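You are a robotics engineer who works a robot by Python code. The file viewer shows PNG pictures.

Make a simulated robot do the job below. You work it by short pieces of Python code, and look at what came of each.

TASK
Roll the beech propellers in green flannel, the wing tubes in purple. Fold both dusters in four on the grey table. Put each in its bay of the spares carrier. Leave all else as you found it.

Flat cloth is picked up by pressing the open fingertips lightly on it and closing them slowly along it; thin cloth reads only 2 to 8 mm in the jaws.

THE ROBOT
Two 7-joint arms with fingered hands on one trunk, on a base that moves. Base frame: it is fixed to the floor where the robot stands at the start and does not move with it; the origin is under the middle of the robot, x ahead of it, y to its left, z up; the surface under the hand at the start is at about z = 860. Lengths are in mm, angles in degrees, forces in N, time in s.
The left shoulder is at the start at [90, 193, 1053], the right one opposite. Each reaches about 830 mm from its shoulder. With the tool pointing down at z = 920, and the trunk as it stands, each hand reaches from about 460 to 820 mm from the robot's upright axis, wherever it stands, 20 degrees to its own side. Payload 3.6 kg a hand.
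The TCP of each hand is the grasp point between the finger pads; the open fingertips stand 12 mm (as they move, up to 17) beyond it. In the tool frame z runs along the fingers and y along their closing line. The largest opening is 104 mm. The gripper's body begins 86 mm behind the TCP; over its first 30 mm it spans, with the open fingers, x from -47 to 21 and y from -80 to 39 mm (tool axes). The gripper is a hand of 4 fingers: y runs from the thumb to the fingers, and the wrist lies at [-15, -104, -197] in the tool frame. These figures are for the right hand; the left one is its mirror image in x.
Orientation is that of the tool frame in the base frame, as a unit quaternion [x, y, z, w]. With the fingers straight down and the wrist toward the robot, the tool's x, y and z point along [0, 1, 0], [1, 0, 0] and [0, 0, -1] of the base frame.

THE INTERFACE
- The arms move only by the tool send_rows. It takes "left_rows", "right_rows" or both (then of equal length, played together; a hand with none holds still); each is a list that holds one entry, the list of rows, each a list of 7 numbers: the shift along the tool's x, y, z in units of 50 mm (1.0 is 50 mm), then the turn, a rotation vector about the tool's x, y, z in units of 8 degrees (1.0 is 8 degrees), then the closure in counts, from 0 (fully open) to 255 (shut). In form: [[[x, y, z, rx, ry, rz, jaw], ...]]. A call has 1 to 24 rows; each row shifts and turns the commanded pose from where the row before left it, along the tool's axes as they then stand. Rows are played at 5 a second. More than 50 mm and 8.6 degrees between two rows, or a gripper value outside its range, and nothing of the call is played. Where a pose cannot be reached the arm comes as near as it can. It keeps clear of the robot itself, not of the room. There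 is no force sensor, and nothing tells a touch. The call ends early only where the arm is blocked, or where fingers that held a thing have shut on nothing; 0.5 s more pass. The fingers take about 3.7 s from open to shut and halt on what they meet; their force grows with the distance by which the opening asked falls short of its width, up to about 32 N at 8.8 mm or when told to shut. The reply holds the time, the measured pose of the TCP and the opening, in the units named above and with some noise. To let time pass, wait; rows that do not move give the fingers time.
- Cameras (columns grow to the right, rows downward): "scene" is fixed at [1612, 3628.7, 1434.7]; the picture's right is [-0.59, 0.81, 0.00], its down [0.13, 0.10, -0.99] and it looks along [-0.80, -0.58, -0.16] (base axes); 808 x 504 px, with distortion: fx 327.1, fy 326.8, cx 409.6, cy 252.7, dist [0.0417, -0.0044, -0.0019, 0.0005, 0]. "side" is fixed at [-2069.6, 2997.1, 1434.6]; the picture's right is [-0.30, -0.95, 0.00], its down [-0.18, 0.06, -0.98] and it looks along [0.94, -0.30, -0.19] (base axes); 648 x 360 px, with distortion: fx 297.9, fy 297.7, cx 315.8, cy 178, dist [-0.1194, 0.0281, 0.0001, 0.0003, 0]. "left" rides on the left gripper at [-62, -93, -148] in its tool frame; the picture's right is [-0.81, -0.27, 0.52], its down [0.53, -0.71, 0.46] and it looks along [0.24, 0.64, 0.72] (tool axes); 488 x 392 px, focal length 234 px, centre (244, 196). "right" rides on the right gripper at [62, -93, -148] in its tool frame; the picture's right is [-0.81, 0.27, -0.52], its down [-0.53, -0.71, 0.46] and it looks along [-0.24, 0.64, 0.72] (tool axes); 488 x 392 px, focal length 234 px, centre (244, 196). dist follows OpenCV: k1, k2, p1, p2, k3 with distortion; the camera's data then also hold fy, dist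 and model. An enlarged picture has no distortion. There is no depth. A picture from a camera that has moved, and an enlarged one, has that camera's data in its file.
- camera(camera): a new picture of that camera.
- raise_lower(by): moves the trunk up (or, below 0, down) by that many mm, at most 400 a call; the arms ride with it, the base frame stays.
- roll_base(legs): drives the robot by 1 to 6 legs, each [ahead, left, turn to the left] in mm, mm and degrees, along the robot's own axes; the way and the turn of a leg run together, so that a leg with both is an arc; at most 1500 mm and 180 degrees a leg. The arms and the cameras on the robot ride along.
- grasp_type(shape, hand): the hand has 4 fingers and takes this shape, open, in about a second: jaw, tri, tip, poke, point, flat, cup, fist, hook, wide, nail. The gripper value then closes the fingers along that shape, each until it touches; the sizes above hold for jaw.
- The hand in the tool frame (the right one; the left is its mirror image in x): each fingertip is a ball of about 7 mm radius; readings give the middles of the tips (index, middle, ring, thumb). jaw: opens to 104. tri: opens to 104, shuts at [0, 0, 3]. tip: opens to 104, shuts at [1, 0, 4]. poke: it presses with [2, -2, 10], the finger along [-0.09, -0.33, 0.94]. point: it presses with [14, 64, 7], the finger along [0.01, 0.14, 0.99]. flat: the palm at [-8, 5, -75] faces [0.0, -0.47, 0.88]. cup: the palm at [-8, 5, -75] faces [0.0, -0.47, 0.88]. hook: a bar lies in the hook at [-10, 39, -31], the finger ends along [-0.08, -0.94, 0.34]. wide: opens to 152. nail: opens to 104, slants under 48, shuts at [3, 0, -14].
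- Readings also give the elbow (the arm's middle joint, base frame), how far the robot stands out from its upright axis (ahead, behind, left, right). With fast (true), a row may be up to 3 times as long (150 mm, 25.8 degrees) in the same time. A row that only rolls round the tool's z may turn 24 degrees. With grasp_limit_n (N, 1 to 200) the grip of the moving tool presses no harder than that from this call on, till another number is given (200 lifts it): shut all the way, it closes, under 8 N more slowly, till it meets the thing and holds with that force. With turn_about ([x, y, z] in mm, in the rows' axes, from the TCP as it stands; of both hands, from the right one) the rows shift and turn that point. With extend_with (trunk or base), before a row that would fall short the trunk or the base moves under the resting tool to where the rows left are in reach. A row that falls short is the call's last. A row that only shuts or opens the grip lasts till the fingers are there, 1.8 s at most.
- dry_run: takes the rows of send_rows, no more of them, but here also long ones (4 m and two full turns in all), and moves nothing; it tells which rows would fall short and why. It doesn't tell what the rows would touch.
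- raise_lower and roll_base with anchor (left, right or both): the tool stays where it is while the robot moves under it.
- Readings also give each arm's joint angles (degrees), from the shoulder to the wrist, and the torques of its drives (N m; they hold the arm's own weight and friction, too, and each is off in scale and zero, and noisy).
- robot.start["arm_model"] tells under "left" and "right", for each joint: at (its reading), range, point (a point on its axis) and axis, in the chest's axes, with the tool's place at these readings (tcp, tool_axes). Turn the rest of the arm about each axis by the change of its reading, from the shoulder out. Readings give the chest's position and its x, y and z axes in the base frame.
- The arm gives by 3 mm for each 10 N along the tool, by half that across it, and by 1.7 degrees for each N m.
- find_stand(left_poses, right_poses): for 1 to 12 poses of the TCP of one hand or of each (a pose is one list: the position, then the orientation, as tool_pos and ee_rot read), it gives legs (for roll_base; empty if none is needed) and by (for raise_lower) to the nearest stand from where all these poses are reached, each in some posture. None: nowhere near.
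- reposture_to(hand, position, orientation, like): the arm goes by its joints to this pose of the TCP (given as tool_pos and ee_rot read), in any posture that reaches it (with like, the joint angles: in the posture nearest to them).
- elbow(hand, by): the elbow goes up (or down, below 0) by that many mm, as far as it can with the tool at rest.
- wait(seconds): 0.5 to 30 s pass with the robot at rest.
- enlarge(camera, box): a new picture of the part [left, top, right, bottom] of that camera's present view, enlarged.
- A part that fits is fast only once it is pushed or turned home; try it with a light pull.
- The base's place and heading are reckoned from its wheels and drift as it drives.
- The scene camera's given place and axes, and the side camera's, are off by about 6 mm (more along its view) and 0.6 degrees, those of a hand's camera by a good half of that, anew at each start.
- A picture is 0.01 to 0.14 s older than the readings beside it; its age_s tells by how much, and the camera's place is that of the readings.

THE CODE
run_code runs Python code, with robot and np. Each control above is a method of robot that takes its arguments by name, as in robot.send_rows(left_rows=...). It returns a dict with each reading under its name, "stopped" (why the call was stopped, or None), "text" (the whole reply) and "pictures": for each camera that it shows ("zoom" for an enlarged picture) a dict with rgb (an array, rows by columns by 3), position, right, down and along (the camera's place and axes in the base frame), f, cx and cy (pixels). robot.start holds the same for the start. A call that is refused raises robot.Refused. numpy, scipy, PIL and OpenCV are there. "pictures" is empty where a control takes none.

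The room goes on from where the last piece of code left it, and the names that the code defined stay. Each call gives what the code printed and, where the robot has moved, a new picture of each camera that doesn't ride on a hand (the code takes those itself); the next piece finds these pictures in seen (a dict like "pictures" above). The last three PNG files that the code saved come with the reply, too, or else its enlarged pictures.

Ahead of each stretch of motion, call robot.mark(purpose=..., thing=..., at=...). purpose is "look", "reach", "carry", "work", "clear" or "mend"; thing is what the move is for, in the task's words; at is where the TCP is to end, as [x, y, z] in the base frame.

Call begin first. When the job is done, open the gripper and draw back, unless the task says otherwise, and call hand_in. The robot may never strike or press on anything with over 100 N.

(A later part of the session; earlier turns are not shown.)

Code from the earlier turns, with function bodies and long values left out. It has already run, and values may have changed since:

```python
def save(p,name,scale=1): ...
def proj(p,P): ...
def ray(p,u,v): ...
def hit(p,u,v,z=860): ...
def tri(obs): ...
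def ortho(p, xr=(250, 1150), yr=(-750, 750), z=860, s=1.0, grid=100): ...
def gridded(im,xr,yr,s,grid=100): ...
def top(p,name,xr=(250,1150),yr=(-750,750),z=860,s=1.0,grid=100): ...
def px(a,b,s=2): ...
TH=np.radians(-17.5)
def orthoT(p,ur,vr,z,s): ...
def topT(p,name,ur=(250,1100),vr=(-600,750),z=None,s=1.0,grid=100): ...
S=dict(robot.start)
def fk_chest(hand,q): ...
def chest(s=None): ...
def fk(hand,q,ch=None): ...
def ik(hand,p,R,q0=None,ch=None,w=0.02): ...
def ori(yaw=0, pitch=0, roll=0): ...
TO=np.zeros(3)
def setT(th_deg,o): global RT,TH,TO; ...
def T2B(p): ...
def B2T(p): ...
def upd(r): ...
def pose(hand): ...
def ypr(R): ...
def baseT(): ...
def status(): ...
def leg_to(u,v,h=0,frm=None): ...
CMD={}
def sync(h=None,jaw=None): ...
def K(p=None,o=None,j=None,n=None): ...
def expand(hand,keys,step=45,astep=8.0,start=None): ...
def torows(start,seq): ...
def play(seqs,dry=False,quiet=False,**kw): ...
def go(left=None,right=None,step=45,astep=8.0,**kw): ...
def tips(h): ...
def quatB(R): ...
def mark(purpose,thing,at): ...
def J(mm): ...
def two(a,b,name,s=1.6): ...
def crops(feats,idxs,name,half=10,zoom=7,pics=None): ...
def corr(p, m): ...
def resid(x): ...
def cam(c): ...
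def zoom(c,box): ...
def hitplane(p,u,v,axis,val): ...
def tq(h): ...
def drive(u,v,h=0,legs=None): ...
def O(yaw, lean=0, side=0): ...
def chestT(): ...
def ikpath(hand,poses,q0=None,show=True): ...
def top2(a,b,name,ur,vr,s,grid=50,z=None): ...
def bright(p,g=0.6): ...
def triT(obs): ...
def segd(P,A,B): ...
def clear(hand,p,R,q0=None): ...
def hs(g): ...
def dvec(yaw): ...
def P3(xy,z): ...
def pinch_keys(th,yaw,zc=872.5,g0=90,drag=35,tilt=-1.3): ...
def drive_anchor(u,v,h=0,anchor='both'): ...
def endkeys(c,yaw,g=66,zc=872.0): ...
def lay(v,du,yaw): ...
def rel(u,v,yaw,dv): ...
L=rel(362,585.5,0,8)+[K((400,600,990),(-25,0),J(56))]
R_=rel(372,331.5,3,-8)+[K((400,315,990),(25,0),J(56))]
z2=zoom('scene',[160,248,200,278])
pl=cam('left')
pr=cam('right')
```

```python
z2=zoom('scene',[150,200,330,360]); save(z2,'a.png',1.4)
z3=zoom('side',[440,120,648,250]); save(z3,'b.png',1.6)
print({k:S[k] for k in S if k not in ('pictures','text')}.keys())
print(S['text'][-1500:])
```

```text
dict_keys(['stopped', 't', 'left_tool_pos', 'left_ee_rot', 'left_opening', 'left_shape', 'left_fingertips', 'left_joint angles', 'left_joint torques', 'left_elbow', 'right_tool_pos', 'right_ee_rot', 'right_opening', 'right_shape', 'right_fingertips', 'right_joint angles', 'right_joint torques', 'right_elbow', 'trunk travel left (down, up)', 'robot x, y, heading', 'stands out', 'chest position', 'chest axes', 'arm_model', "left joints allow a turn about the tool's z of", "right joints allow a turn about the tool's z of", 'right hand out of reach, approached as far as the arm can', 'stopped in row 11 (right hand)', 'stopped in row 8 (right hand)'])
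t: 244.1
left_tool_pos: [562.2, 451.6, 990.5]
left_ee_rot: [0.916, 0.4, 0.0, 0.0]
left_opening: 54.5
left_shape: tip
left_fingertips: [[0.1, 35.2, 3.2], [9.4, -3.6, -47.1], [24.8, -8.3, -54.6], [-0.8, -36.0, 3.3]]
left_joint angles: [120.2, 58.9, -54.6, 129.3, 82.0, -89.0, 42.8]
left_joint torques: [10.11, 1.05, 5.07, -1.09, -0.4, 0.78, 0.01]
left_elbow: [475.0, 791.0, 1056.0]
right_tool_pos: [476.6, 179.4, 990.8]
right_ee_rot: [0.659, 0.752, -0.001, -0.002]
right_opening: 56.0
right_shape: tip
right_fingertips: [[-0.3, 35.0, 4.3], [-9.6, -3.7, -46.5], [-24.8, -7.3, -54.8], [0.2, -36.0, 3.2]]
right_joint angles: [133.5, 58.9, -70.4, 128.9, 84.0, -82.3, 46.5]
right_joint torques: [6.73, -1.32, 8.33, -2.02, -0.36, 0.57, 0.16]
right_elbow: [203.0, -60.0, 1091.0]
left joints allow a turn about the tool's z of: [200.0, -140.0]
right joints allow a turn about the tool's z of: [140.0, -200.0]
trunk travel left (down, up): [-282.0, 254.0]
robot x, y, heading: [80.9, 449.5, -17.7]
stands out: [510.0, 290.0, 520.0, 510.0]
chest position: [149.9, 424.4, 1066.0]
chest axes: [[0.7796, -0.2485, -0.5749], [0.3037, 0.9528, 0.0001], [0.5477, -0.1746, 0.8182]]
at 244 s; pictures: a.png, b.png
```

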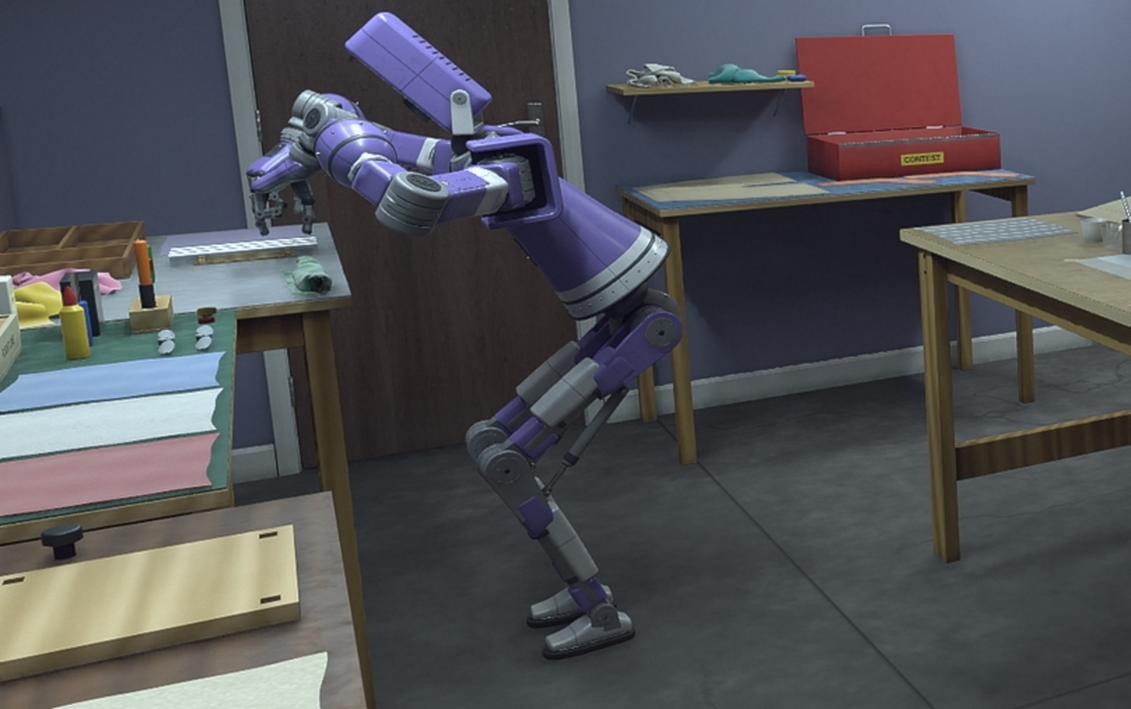

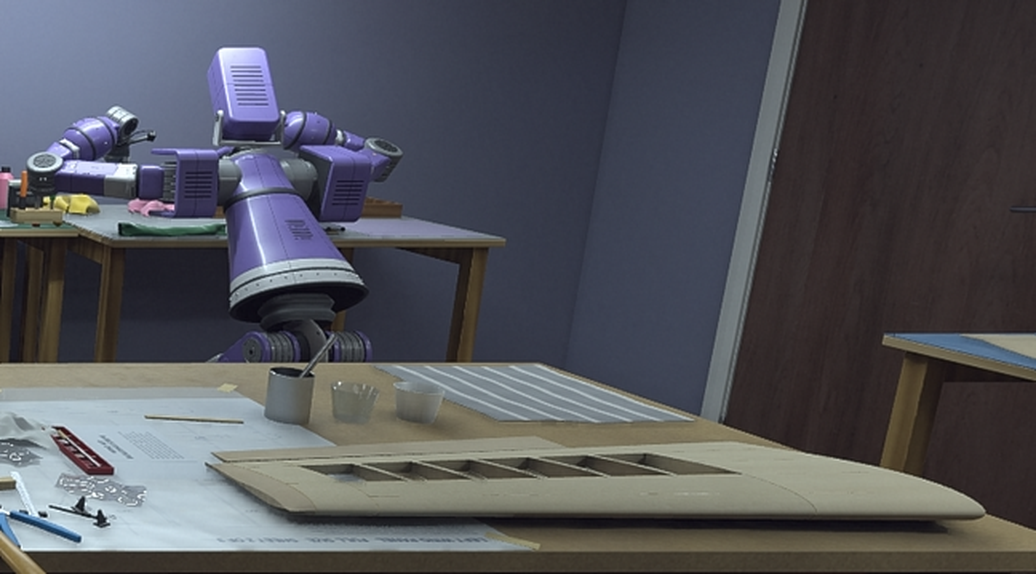

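```python
for a in [(300,472),(460,447),(688,462),(945,560),(585,650)]:
    print(a,B2T(hit(z2,a[0]/1.4,a[1]/1.4,0)).round(0))
```

```text
(300, 472) [  386. -1266.     0.]
(460, 447) [  -36. -1259.     0.]
(688, 462) [-584. -668.    0.]
(945, 560) [-911.  552.    0.]
(585, 650) [-66. 569.   0.]
at 244 s; pictures: none, as the robot has not moved
```

```python
mark('reach','wing tube 1',(474,-15.5,960))
r=drive(-58,-262,0)
upd(robot.grasp_type(shape='tri',hand='left')); CMD['left'][2]=0
r=go(left=[K((465,-15,975),(-90,0),J(40))],right=[K((400,-520,985),(65,0),J(70))])
pl=cam('left'); pr=cam('right'); two(pl,pr,'a.png')
topT(pl,'b.png',(300,700),(-200,150),884,2.2,20)
topT(pr,'c.png',(300,700),(-470,130),862,1.8,20)
```

```text
t 250.6 stopped None base [ -56.3 -261.    -0.3] chest [  19. -262. 1066.]
left [ 405.  -115.8  990.4] [-25.7   0.    0. ] open 54.5 tip q [120, 59, -55, 129, 82, -89, 43] elb [ 223.  184. 1056.]
right [ 403.  -399.7  990.7] [24.5 -0.2  0.3] open 56.0 tip q [133, 59, -70, 129, 84, -82, 47] elb [ 211. -710. 1091.]
left [464.8 -14.7 974.6] [-90.   -0.2   0.1] err [-0.2  0.3 -0.4] 0.3 open 42.9 q [114, 55, -50, 84, 113, -100, -54]
right [ 399.4 -519.4  984.8] [65.  -0.  -0.1] err [-0.6  0.6 -0.2] 0.1 open 70.5 q [125, 75, -66, 109, 116, -80, -28]
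at 254 s; pictures: scene, side, a.png, b.png, c.png
```

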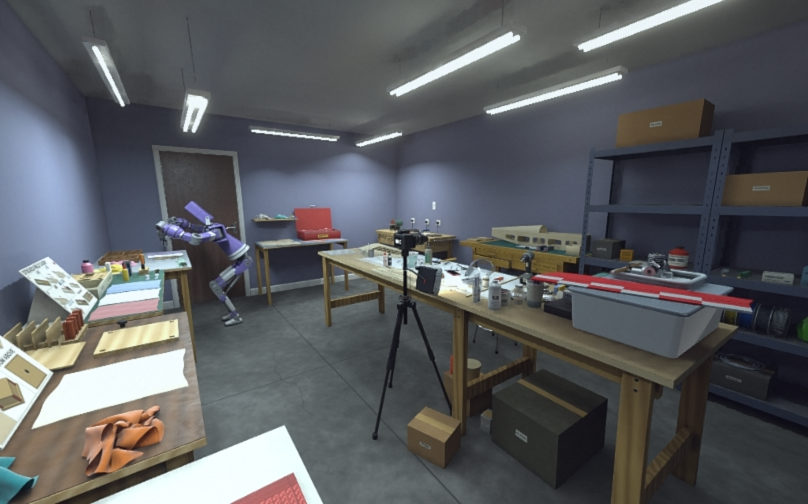

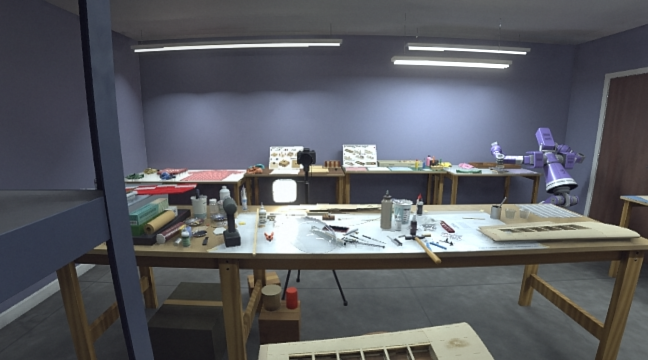

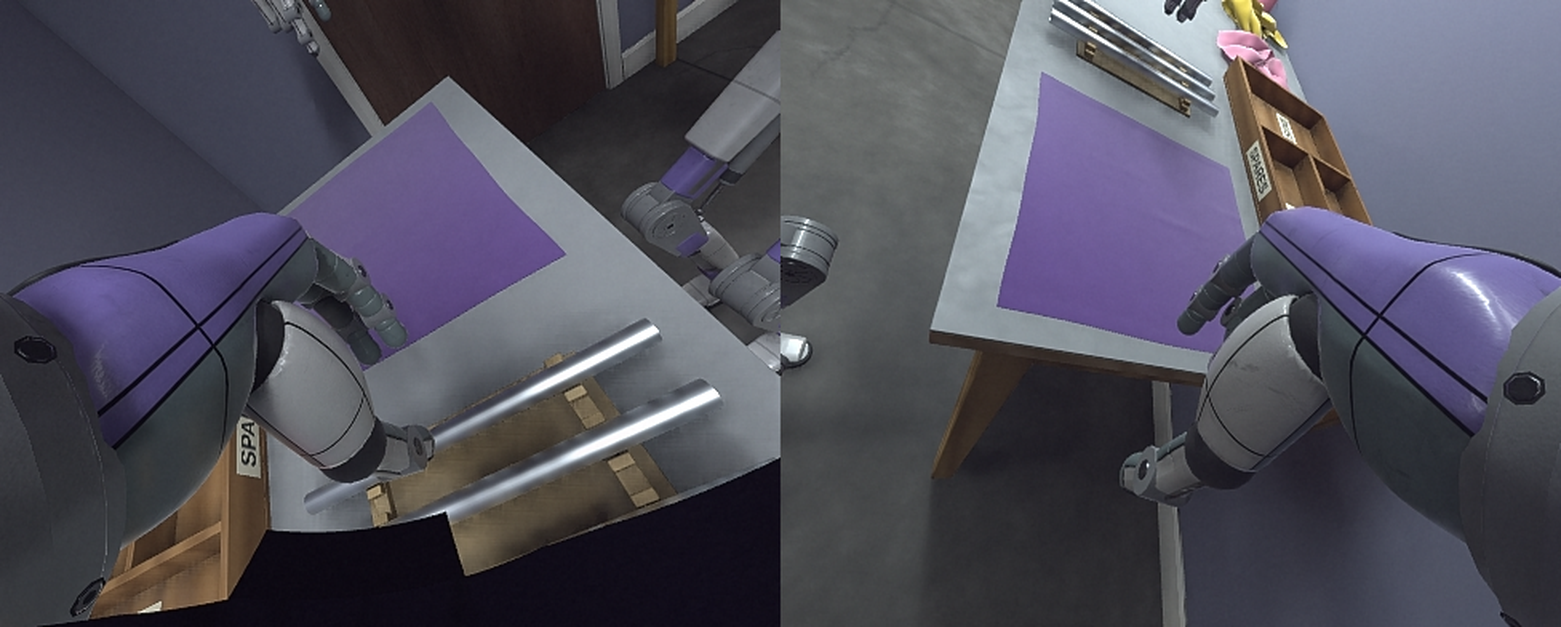

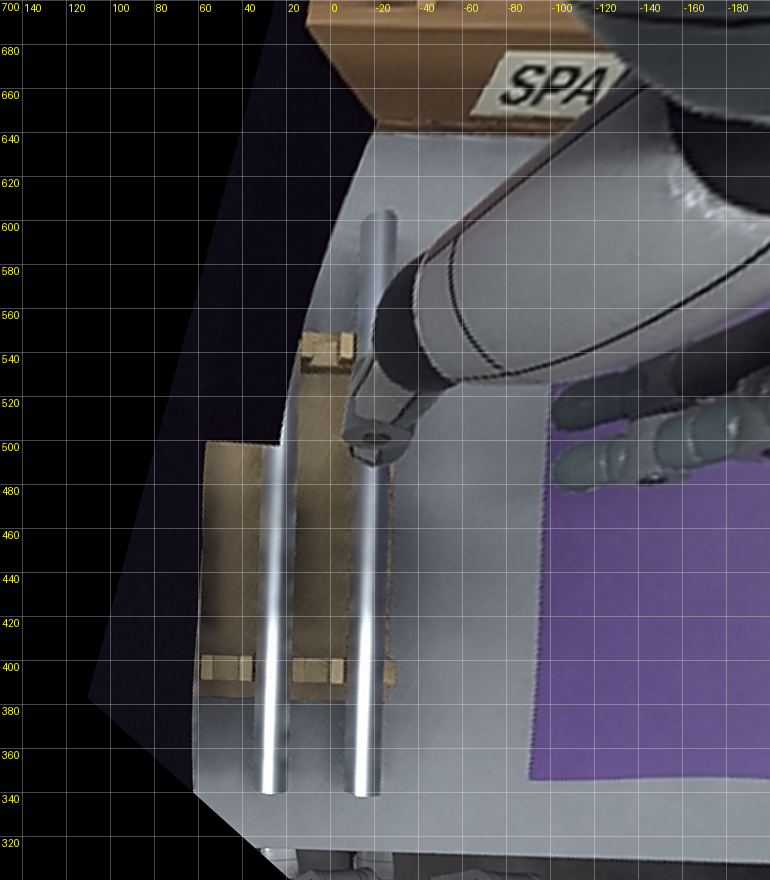

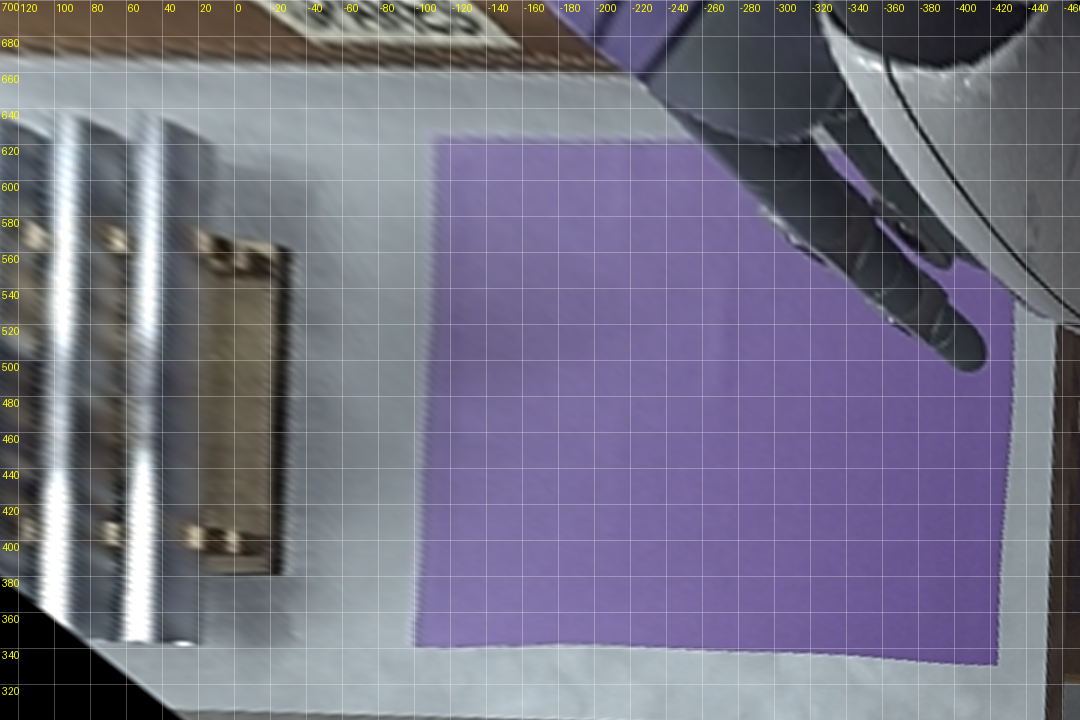

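```python
za=zoom('left',[330,170,470,280]); save(za,'a.png',1.6)
zb=zoom('right',[150,0,290,110]); save(zb,'b.png',1.6)
for n,a in dict(nl=(566,254),nr=(431,102),tc=(447,77)).items(): print('L',n,B2T(hit(pl,a[0]/1.6,a[1]/1.6,862)).round(1))
for n,a in dict(nl=(1042,72),nr=(997,306),fl=(1228,169),tc=(930,331)).items(): print('R',n,B2T(hit(pr,(a[0]-780.8)/1.6,a[1]/1.6,862)).round(1))
```

```text
L nl [ 340.3 -105.5  862. ]
L nr [ 330.5 -426.   862. ]
L tc [ 294.1 -451.3  862. ]
R nl [ 341.7 -101.5  862. ]
R nr [ 331.1 -423.8  862. ]
R fl [ 621.8 -115.8  862. ]
R tc [ 293.1 -451.5  862. ]
at 254 s; pictures: a.png, b.png
```

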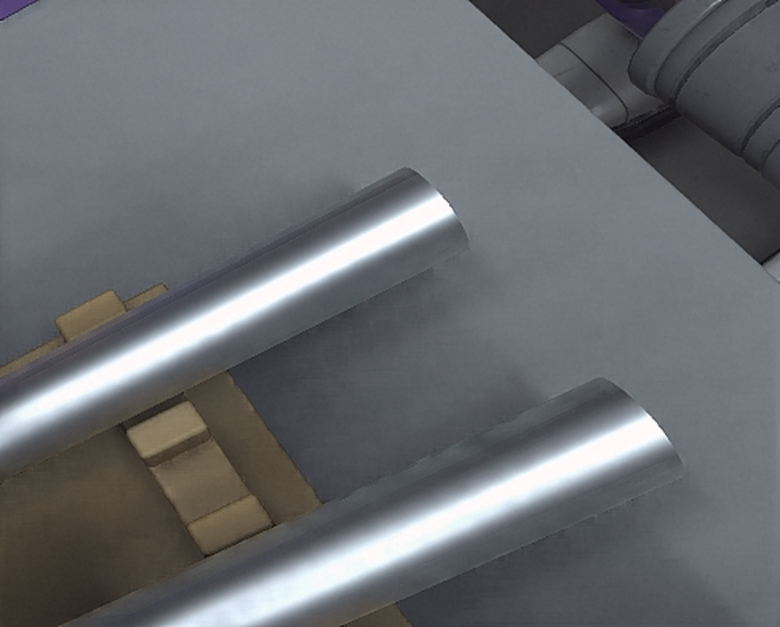

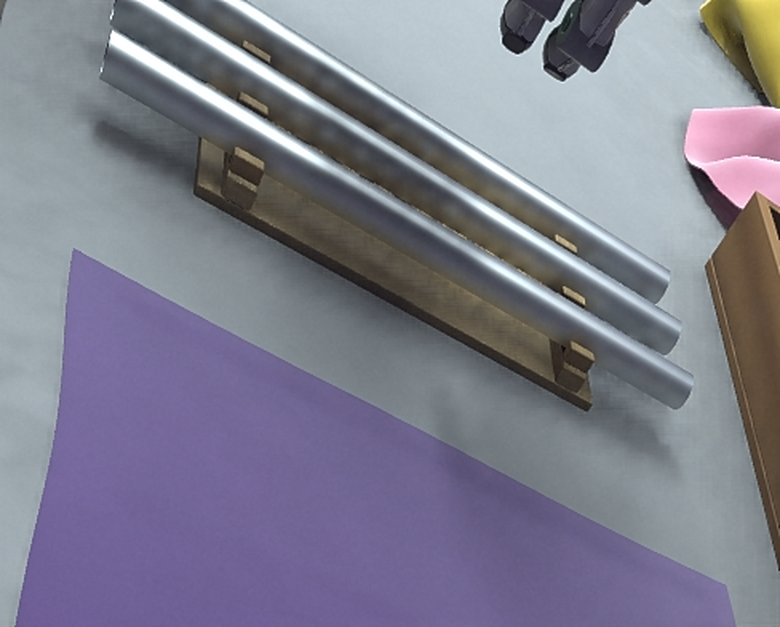

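```python
s=1.6
print('t1 near',triT([(za,438/s,204.5/s),(zb,107/s,54.5/s)]))
print('t1 far',triT([(pl,308/s,505/s),(zb,685.5/s,394/s)]))
for z in (884,886):
    print(z,'t1n',B2T(hit(za,438/s,204.5/s,z)).round(1),'t2n',B2T(hit(za,644/s,423/s,z)).round(1),'t1f',B2T(hit(pl,308/s,505/s,z)).round(1))
    print(' R far ends',[B2T(hit(zb,a/s,b/s,z)).round(1) for a,b in [(685.5,394),(674,336),(662,287)]])
# diameter
o,d1=ray(za,408/s,168/s); o,d2=ray(za,468/s,241/s); X=hit(za,438/s,204.5/s,884)
print('dia',np.linalg.norm(X-o)*np.arccos(d1@d2/np.linalg.norm(d1)/np.linalg.norm(d2)))
print(tips('left').round(1), TH, TO)
```

```text
t1 near (array([340.5, -13.7, 884.7]), array([0.8, 0.8]))
t1 far (array([601.6, -21.9, 884.3]), array([0.7, 0.7]))
884 t1n [339.5 -13.9 884. ] t2n [340.6  27.9 884. ] t1f [601.  -21.7 884. ]
 R far ends [array([603. , -20.2, 884. ]), array([605.1,  26. , 884. ]), array([605.4,  66.5, 884. ])]
886 t1n [340.  -13.1 886. ] t2n [341.2  28.3 886. ] t1f [599.3 -20.9 886. ]
 R far ends [array([600.6, -24.7, 886. ]), array([602.7,  21.1, 886. ]), array([602.9,  61.3, 886. ])]
dia 14.249805255391738
[[ 455.4  -43.7  970.4]
 [ 473.7  -43.   971.4]
 [ 489.2   -7.5 1030.2]
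 [ 465.3   13.5  972.2]] -0.30543261909900765 [0. 0. 0.]
at 254 s; pictures: none, as the robot has not moved
```

```python
def pick_tube(c,yaw=-91.7):
    mark('reach','wing tube',P3(c,888))
    r=go(left=[K(P3(c,912),(yaw,-2),J(28)),K(P3(c,894),n=2),K(P3(c,888.2),n=1),K(j=255)],grasp_limit_n=8)
    print(tips('left').round(1)); return r
r=pick_tube((471,-17.6))
mark('carry','wing tube',(470,-271,874))
r=go(left=[K((471,-17.6,903),n=2),K((471,-30,930),(-88,-2),n=1),K((470,-265,925),(-6,-2),n=11),K((470,-271,892),(-2,-2),n=2)])
pl=cam('left'); pr=cam('right'); two(pl,pr,'a.png')
top2(pl,pr,'b.png',(320,640),((-450,-90),(-450,-90)),2,20,888.5)
```

```text
left [470.6 -17.2 888.4] [-91.6  -2.1   0. ] err [-0.4  0.4  0.2] 0.1 open 13.3 q [102, 56, -50, 85, 111, -92, -62]
[[461.1 -28.4 885.3]
 [478.1 -30.  885.8]
 [496.2  -7.9 947.7]
 [470.2  -5.4 885.6]]
left [ 470.7 -270.4  893.2] [-2.  -2.1 -0.1] err [0.7 0.6 1.2] 0.1 open 12.8 q [115, 24, -73, 115, 47, -101, 79]
at 261 s; pictures: scene, side, a.png, b.png
```

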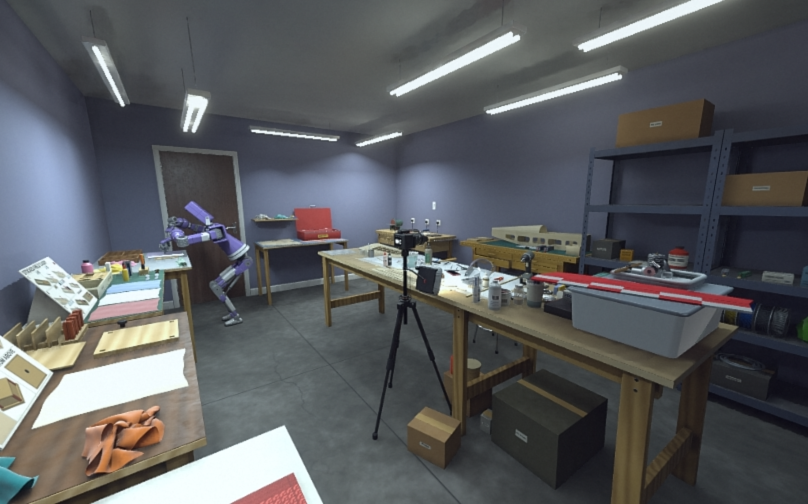

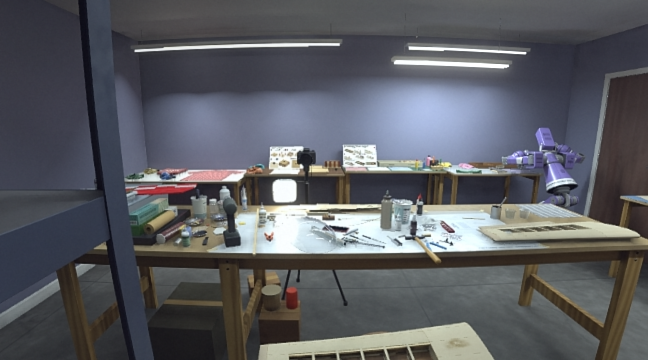

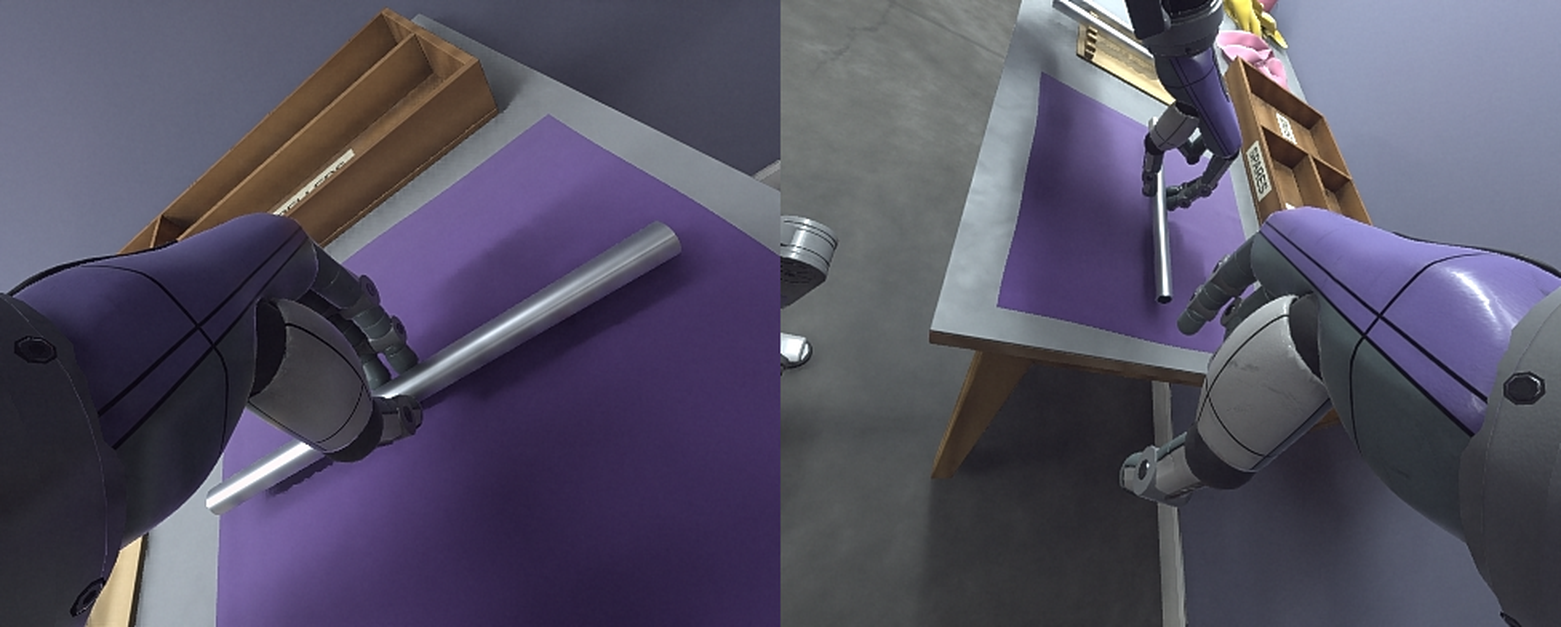

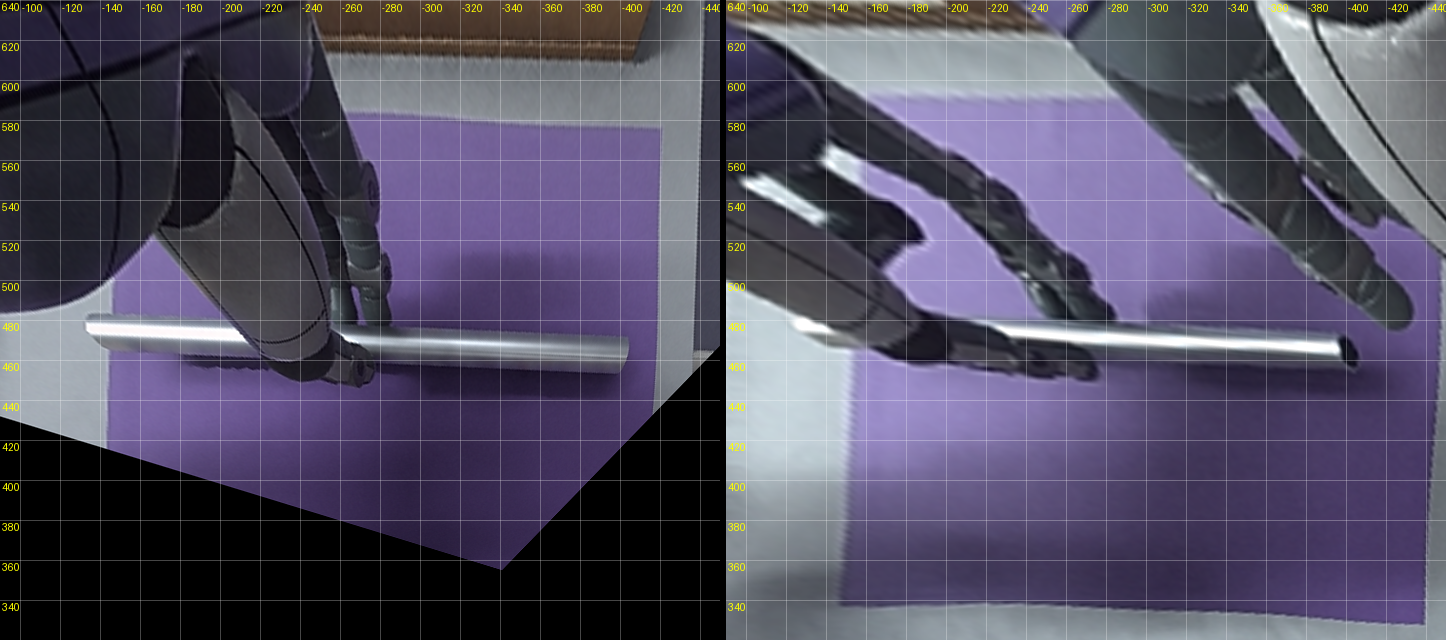

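```python
def put_tube(c,yaw=-1.8):
    return [K(P3(c,879),(yaw,-2),n=1),K(P3(c,873.6),n=2),K(j=J(23),n=1),K(P3(c,895),n=2)]
r=go(left=put_tube((470,-271))[:2])
mark('reach','wing tube 2',(472,25,888))
r=go(left=[K(j=J(23)),K((470,-270,897),n=2),K((470,-240,928),(-10,-2),J(28),n=1),K((472,22,930),(-88,-2),n=10)])
pl=cam('left'); pr=cam('right'); two(pl,pr,'a.png')
topT(pl,'b.png',(300,700),(-200,150),884.5,2.2,20)
topT(pr,'c.png',(300,700),(-470,130),870,1.8,20)
```

```text
left [ 470.6 -271.1  875.8] [-2.  -2.2 -0.1] err [ 0.6 -0.1  2.2] 0.3 open 12.5 q [113, 24, -74, 115, 45, -100, 79]
left [471.9  22.3 930.9] [-88.3  -2.5   0.1] err [-0.1  0.3  0.9] 0.6 open 29.9 q [108, 59, -50, 81, 114, -96, -62]
at 266 s; pictures: scene, side, a.png, b.png, c.png
```

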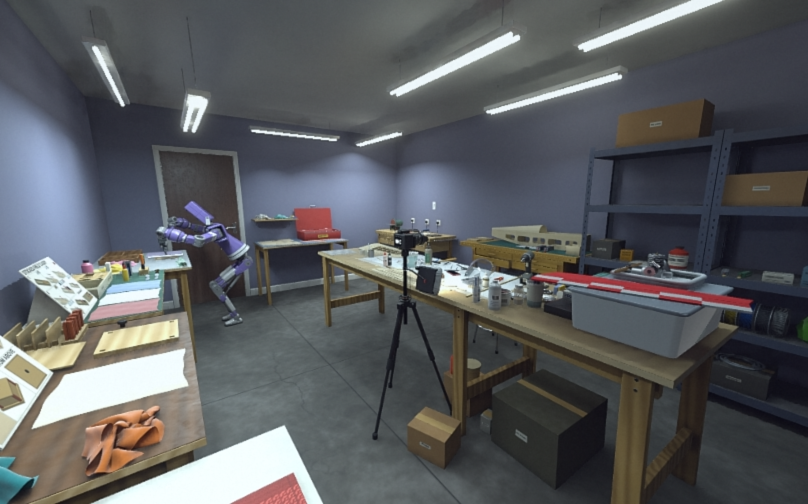

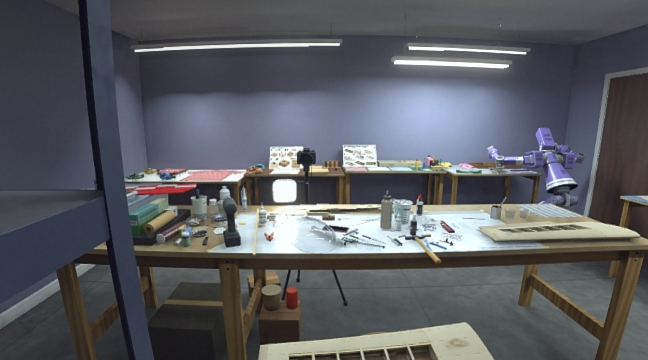

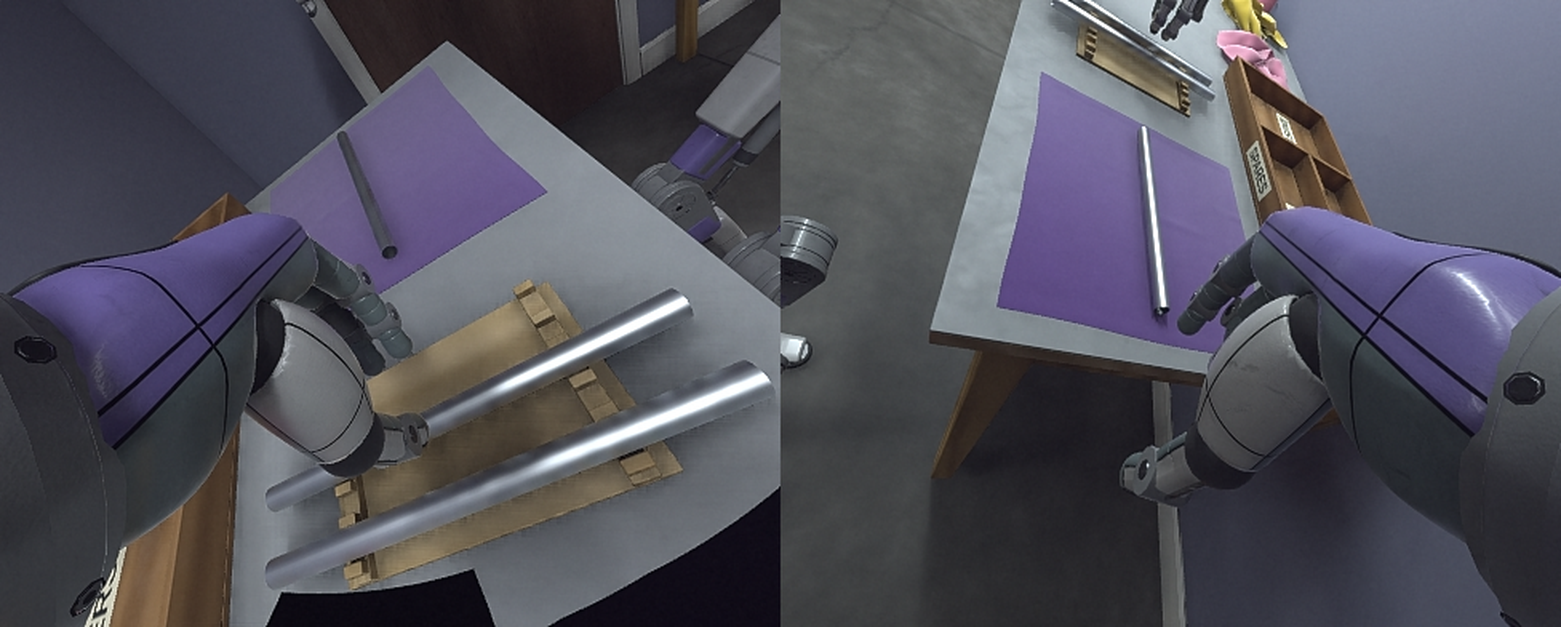

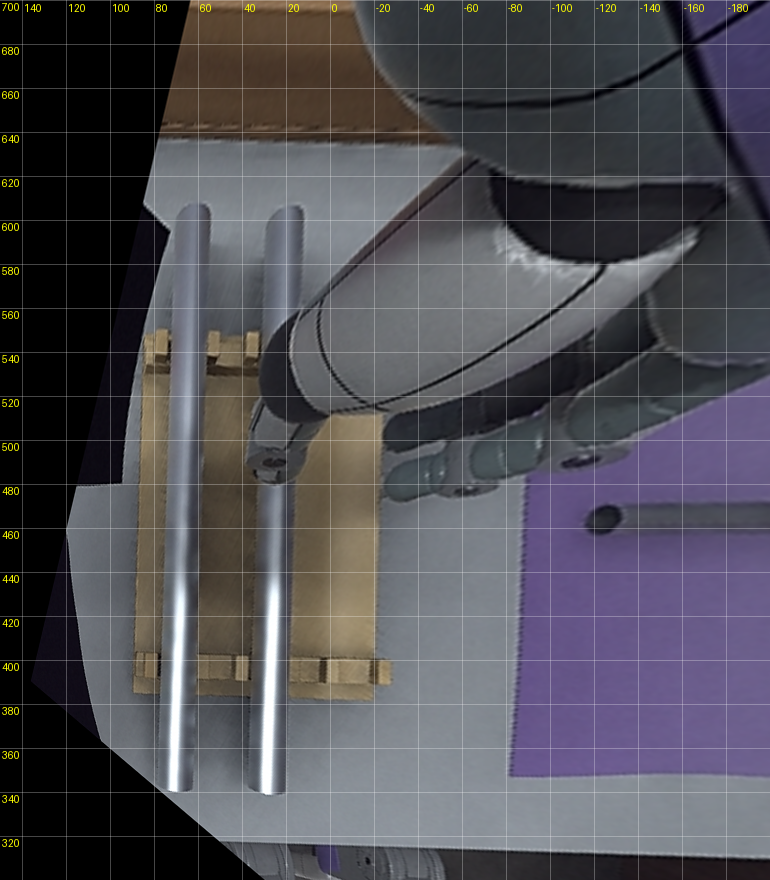

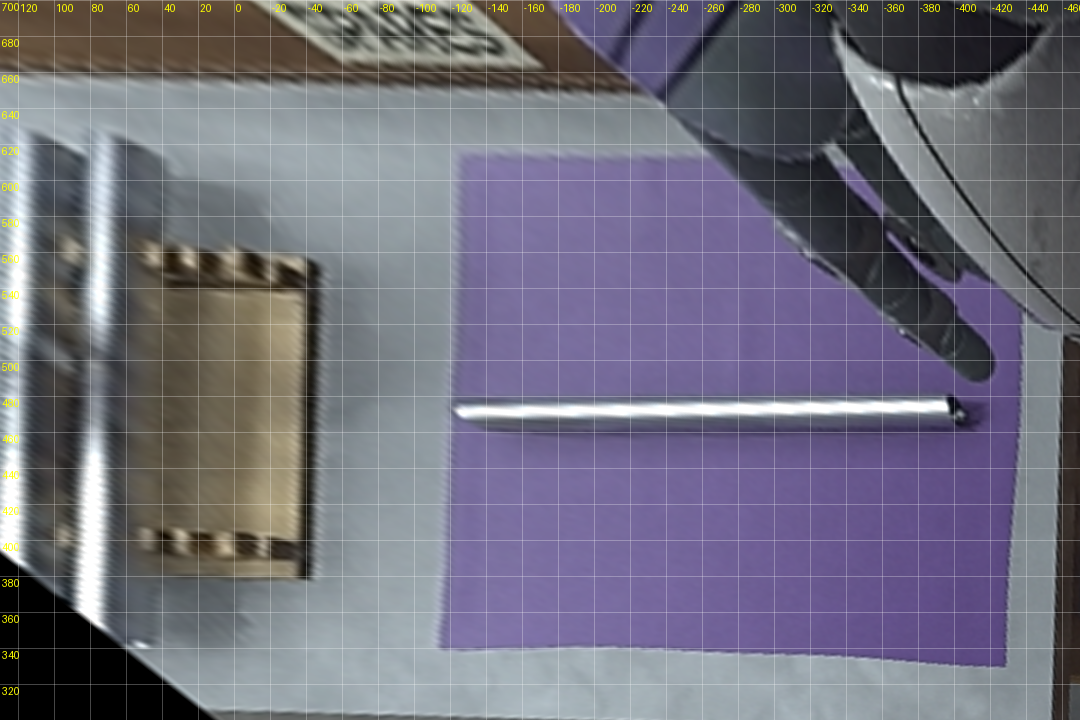

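```python
r=pick_tube((472,25))
mark('carry','wing tube 2',(436,-271,875))
r=go(left=[K((472,25,903),n=2),K((470,12,930),(-88,-2),n=1),K((438,-265,925),(-4,-2),n=11),K((436,-271,890),(-1,-2),n=2),K((436,-271,879),n=1),K((436,-271,874.6),n=2)])
mark('reach','wing tube 3',(473,66.5,888))
r=go(left=[K(j=J(22)),K((436,-270,897),n=2),K((440,-240,928),(-10,-2),J(28),n=1),K((473,63,930),(-88,-2),n=10)])
pr=cam('right'); topT(pr,'c.png',(300,700),(-470,130),870,1.8,20)
pl=cam('left'); topT(pl,'b.png',(300,700),(-200,150),884.5,1.6,20)
```

```text
left [472.2  25.2 890. ] [-91.5  -1.9  -0.1] err [0.2 0.2 1.8] 0.3 open 10.4 q [103, 58, -51, 80, 112, -95, -68]
[[464.3  15.1 886.2]
 [479.9  15.1 888.2]
 [497.7  34.1 950.5]
 [473.   38.8 886.5]]
STOPPED stopped in row 6 (left hand): the held thing left the tool; the commanded pose is now the measured one
t: 270.5
left_tool_pos: [430.4, -177.6, 930.2]
left_ee_rot: [1.0, 0.0, -0.002, 0.017]
left_opening: 0.0
left_shape: tri
left_fingertips: [[-9.7, 3.2, 4.2], [8.5, 3.3, 3.6], [25.5, -6.0, -55.9], [-0.2, -6.6, 3.5]]
left_joint angles: [105.9, 61.5, -51.4, 98.3, 107.5, -81.4, -36.3]
left_joint torques: [11.52, 4.33, 6.29, 1.65, 0.54, 0.73, 0.01]
left_elbow: [254.0, 122.0, 1017.0]
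right_tool_pos: [224.7, -615.5, 984.9]
right_ee_rot: [0.362, 0.932, 0.0, 0.001]
right_opening: 70.5
right_shape: tip
right_fingertips: [[-0.5, 42.1, 4.1], [-9.6, -3.7, -46.5], [-24.8, -7.3, -54.8], [0.0, -42.8, 2.9]]
righ
left [463.9 -40.  930.2] [-72.5  -1.9  -0.2] err [ 27.9 231.   55.6] 71.5 open 0.0 q [106, 62, -51, 98, 108, -81, -36]
left [568.6 -17.9 983.6] [-1.008e+02 -2.300e+00 -1.000e-01] err [ 95.6 -80.9  53.6] 12.8 open 29.9 q [132, 23, -58, 18, 99, -114, -93]
at 273 s; pictures: scene, side, c.png, b.png
```

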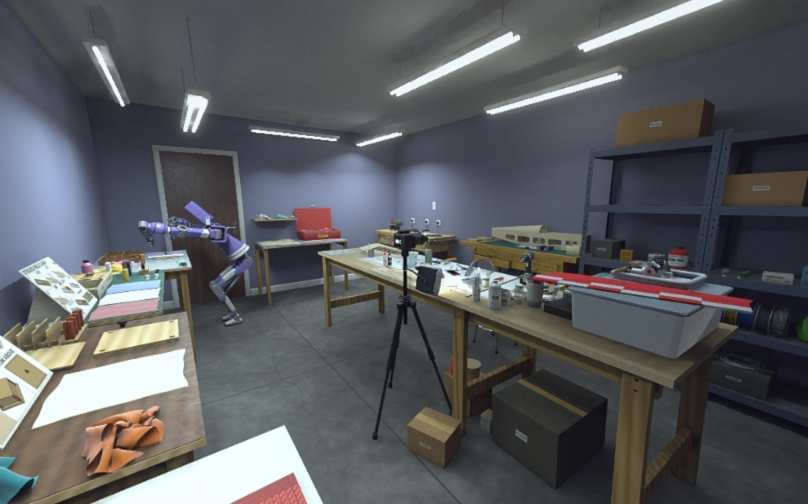

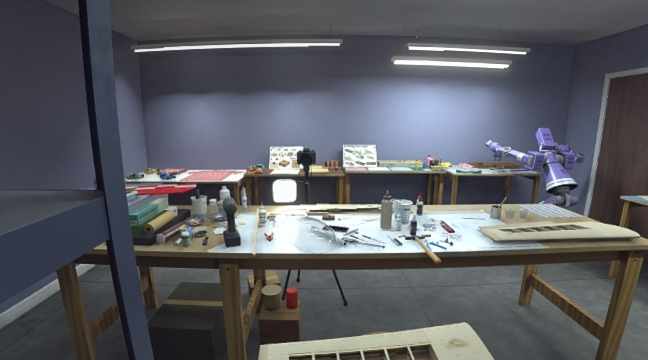

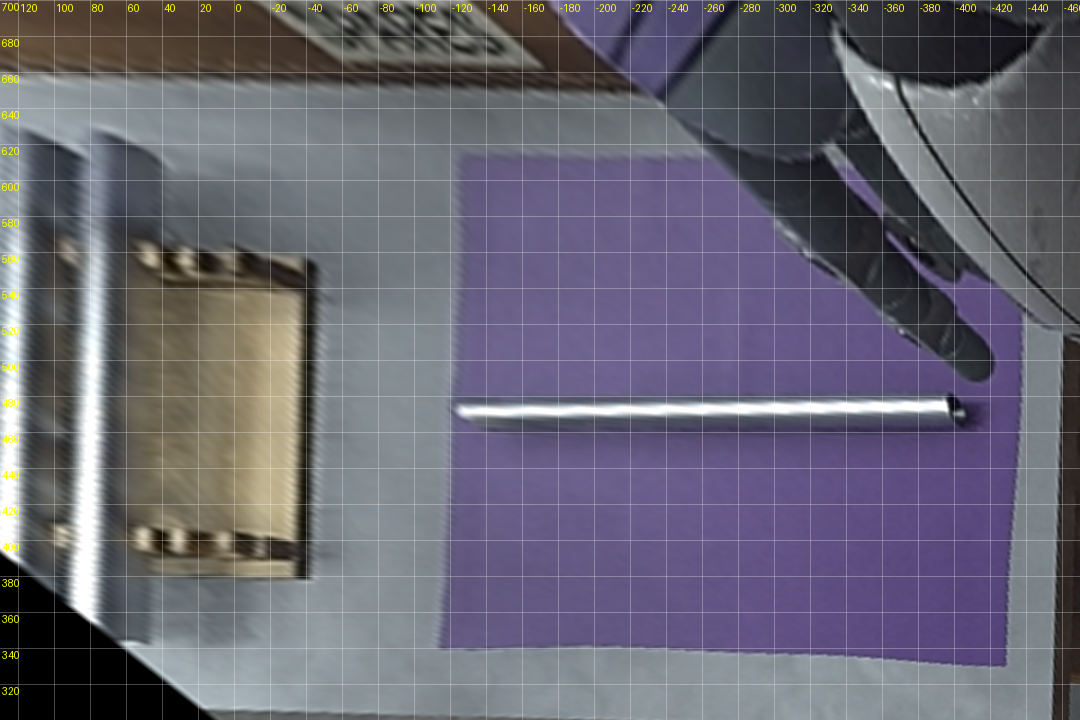

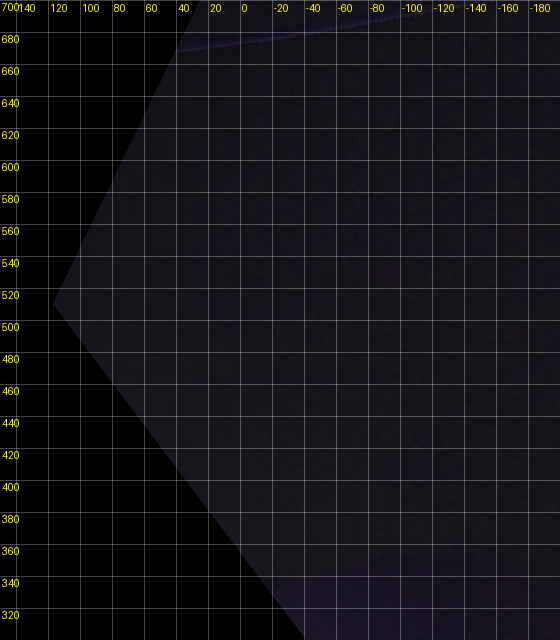

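```python
print(S['text'][-900:])
_play=play
class Halt(Exception): pass
def play(seqs,dry=False,quiet=False,**kw):
    r=_play(seqs,dry=dry,quiet=quiet,**kw)
    if dry: return r
    bad=r['stopped'] or 'out of reach' in r['text']
    for h in seqs:
        if np.linalg.norm(pose(h)[0]-CMD[h][0])>12: bad=bad or 'big error'
    if bad:
        sync(); raise Halt(str(bad))
    return r
sync(); status(); print(CMD['left'][2],CMD['right'][2])
zb=zoom('right',[150,0,290,110]); save(zb,'b.png',1.6)
z2=zoom('scene',[140,240,195,275]); save(z2,'a.png',1.3)
```

```text
left_elbow: [324.0, -72.0, 1108.0]
left hand out of reach, approached as far as the arm can: row 8 (row 8: joint 6 at its end (1 is at the shoulder); short by 16.0 mm and 4.0 degrees)
right_tool_pos: [224.8, -615.1, 985.0]
right_ee_rot: [0.362, 0.932, 0.0, 0.001]
right_opening: 70.5
right_shape: tip
right_fingertips: [[-0.5, 42.1, 4.1], [-9.6, -3.7, -46.5], [-24.8, -7.3, -54.8], [0.0, -42.8, 2.9]]
right_joint angles: [125.2, 74.9, -65.9, 109.3, 116.0, -79.9, -27.7]
right_joint torques: [5.94, 0.03, 9.03, -0.55, 0.29, 0.75, 0.1]
right_elbow: [-95.0, -756.0, 1067.0]
left joints allow a turn about the tool's z of: [0.0, -220.0]
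trunk travel left (down, up): [-283.0, 253.0]
robot x, y, heading: [-132.2, -231.7, -17.8]
stands out: [700.0, 290.0, 430.0, 560.0]
chest position: [-60.8, -254.9, 1066.4]
chest axes: [[0.7778, -0.2548, -0.5746], [0.3112, 0.9503, -0.0002], [0.5461, -0.1786, 0.8185]]
t 273.4 stopped None base [ -56.4 -260.7   -0.3] chest [  19. -261. 1066.]
left [568.6 -17.9 983.6] [-1.008e+02 -2.300e+00 -1.000e-01] open 29.9 tri q [132, 23, -58, 18, 99, -114, -93] elb [ 331.   29. 1108.]
right [ 399.4 -519.   985. ] [65.  -0.  -0.1] open 70.5 tip q [125, 75, -66, 109, 116, -80, -28] elb [ 137. -750. 1067.]
186.34615384615387 83.3653846153846
at 273 s; pictures: b.png, a.png
```

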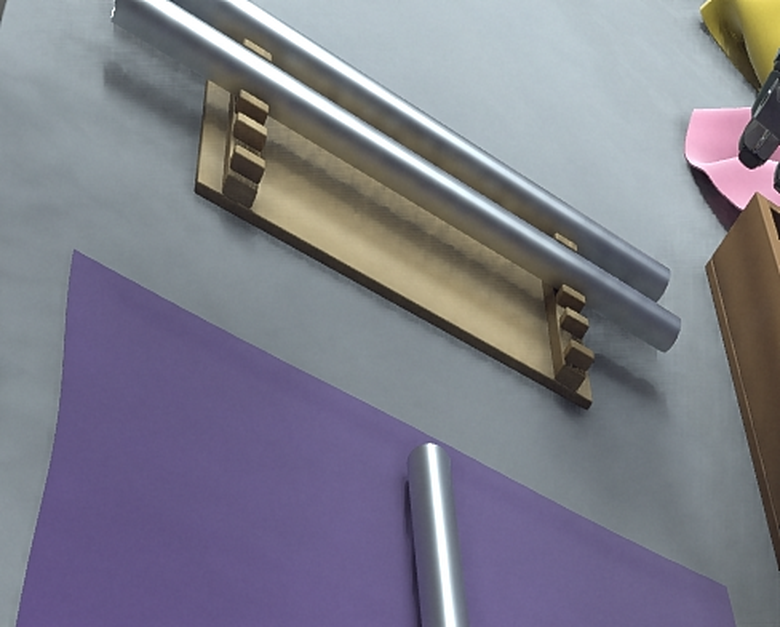

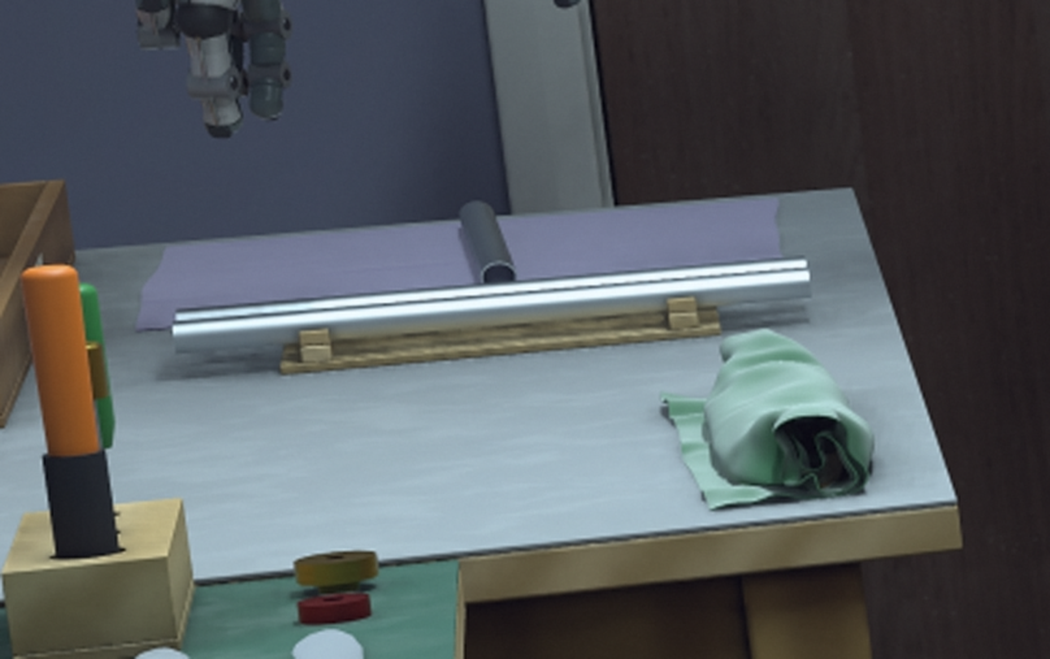

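```python
def pick_tube(c,yaw=-91.7,pre=[]):
    r=go(left=pre+[K(P3(c,910),(yaw,-2),J(28)),K(P3(c,891),n=2),K(P3(c,885.2),n=1),K(j=255)],grasp_limit_n=10)
    print(tips('left').round(1))
    if S['left_opening']<11.8: raise Halt('thin grip')
    return r
pre=[K((490,15,950),(-90,-2),J(28),n=4)]
go(left=pre+[K((472,25,910),(-91.7,-2),J(28)),K((472,25,885))],dry=True)
mark('mend','wing tube 2',(472,25,885))
r=pick_tube((472,25),pre=pre)
```

```text
every row is in reach
left fingertips at the last pose, as now bent (base frame): [[443.0, -134.0, 882.0], [460.0, -140.0, 882.0], [485.0, -117.0, 940.0], [466.0, -96.0, 881.0]]
left [472.   25.9 886.3] [-92.   -1.9  -0.1] err [0.  0.9 1.1] 0.3 open 12.8 q [103, 58, -51, 80, 112, -95, -69]
[[463.4  15.2 883.3]
 [480.6  14.9 882.8]
 [496.7  33.9 945.8]
 [472.9  40.8 882.9]]
at 277 s; pictures: scene, side
```

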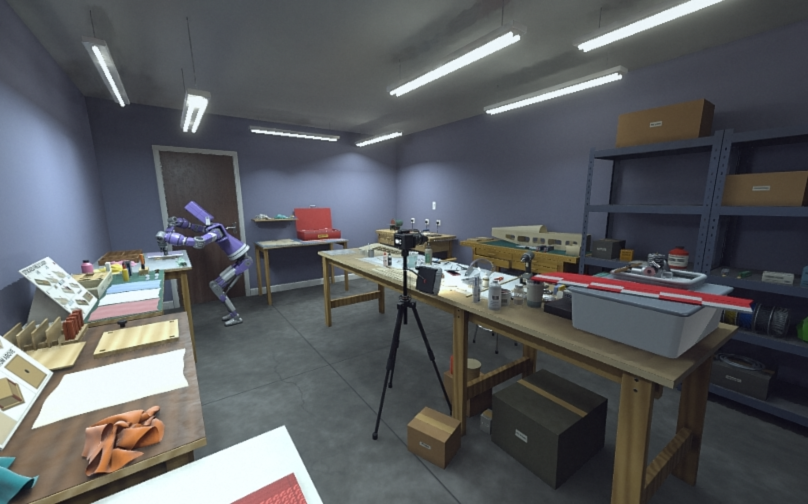

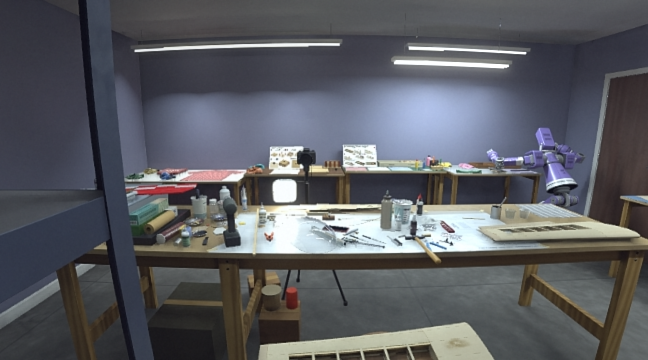

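```python
mark('carry','wing tube 2',(436,-271,874))
r=go(left=[K((472,25,902),n=3)])
if S['left_opening']<11.5: raise Halt('slipping')
r=go(left=[K((470,12,930),(-88,-2),n=2),K((438,-265,922),(-4,-2),n=11),K((436,-271,890),(-1,-2),n=2),K((436,-271,878),n=1),K((436,-271,873.2),n=2)])
mark('reach','wing tube 3',(473,66.5,885))
r=go(left=[K(j=J(22)),K((436,-270,897),n=2),K((440,-240,928),(-10,-2),J(28),n=1),K((473,63,930),(-88,-2),n=10)])
pr=cam('right'); topT(pr,'c.png',(300,700),(-470,130),870,1.8,20)
pl=cam('left'); topT(pl,'b.png',(300,700),(-200,150),883,1.6,20)
```

```text
left [471.9  26.1 902.6] [-92.   -1.9  -0.1] err [-0.1  1.1  0.6] 0.3 open 11.6 q [105, 58, -50, 79, 113, -97, -68]
left [ 434.9 -269.6  873.8] [-1.4 -2.   0.3] err [-1.1  1.4  0.6] 0.5 open 11.6 q [118, 25, -81, 122, 48, -101, 89]
left [473.6  64.8 930.9] [-88.4  -2.1  -0.2] err [0.6 1.8 0.9] 0.4 open 28.4 q [114, 62, -59, 73, 117, -98, -70]
at 286 s; pictures: scene, side, c.png, b.png
```

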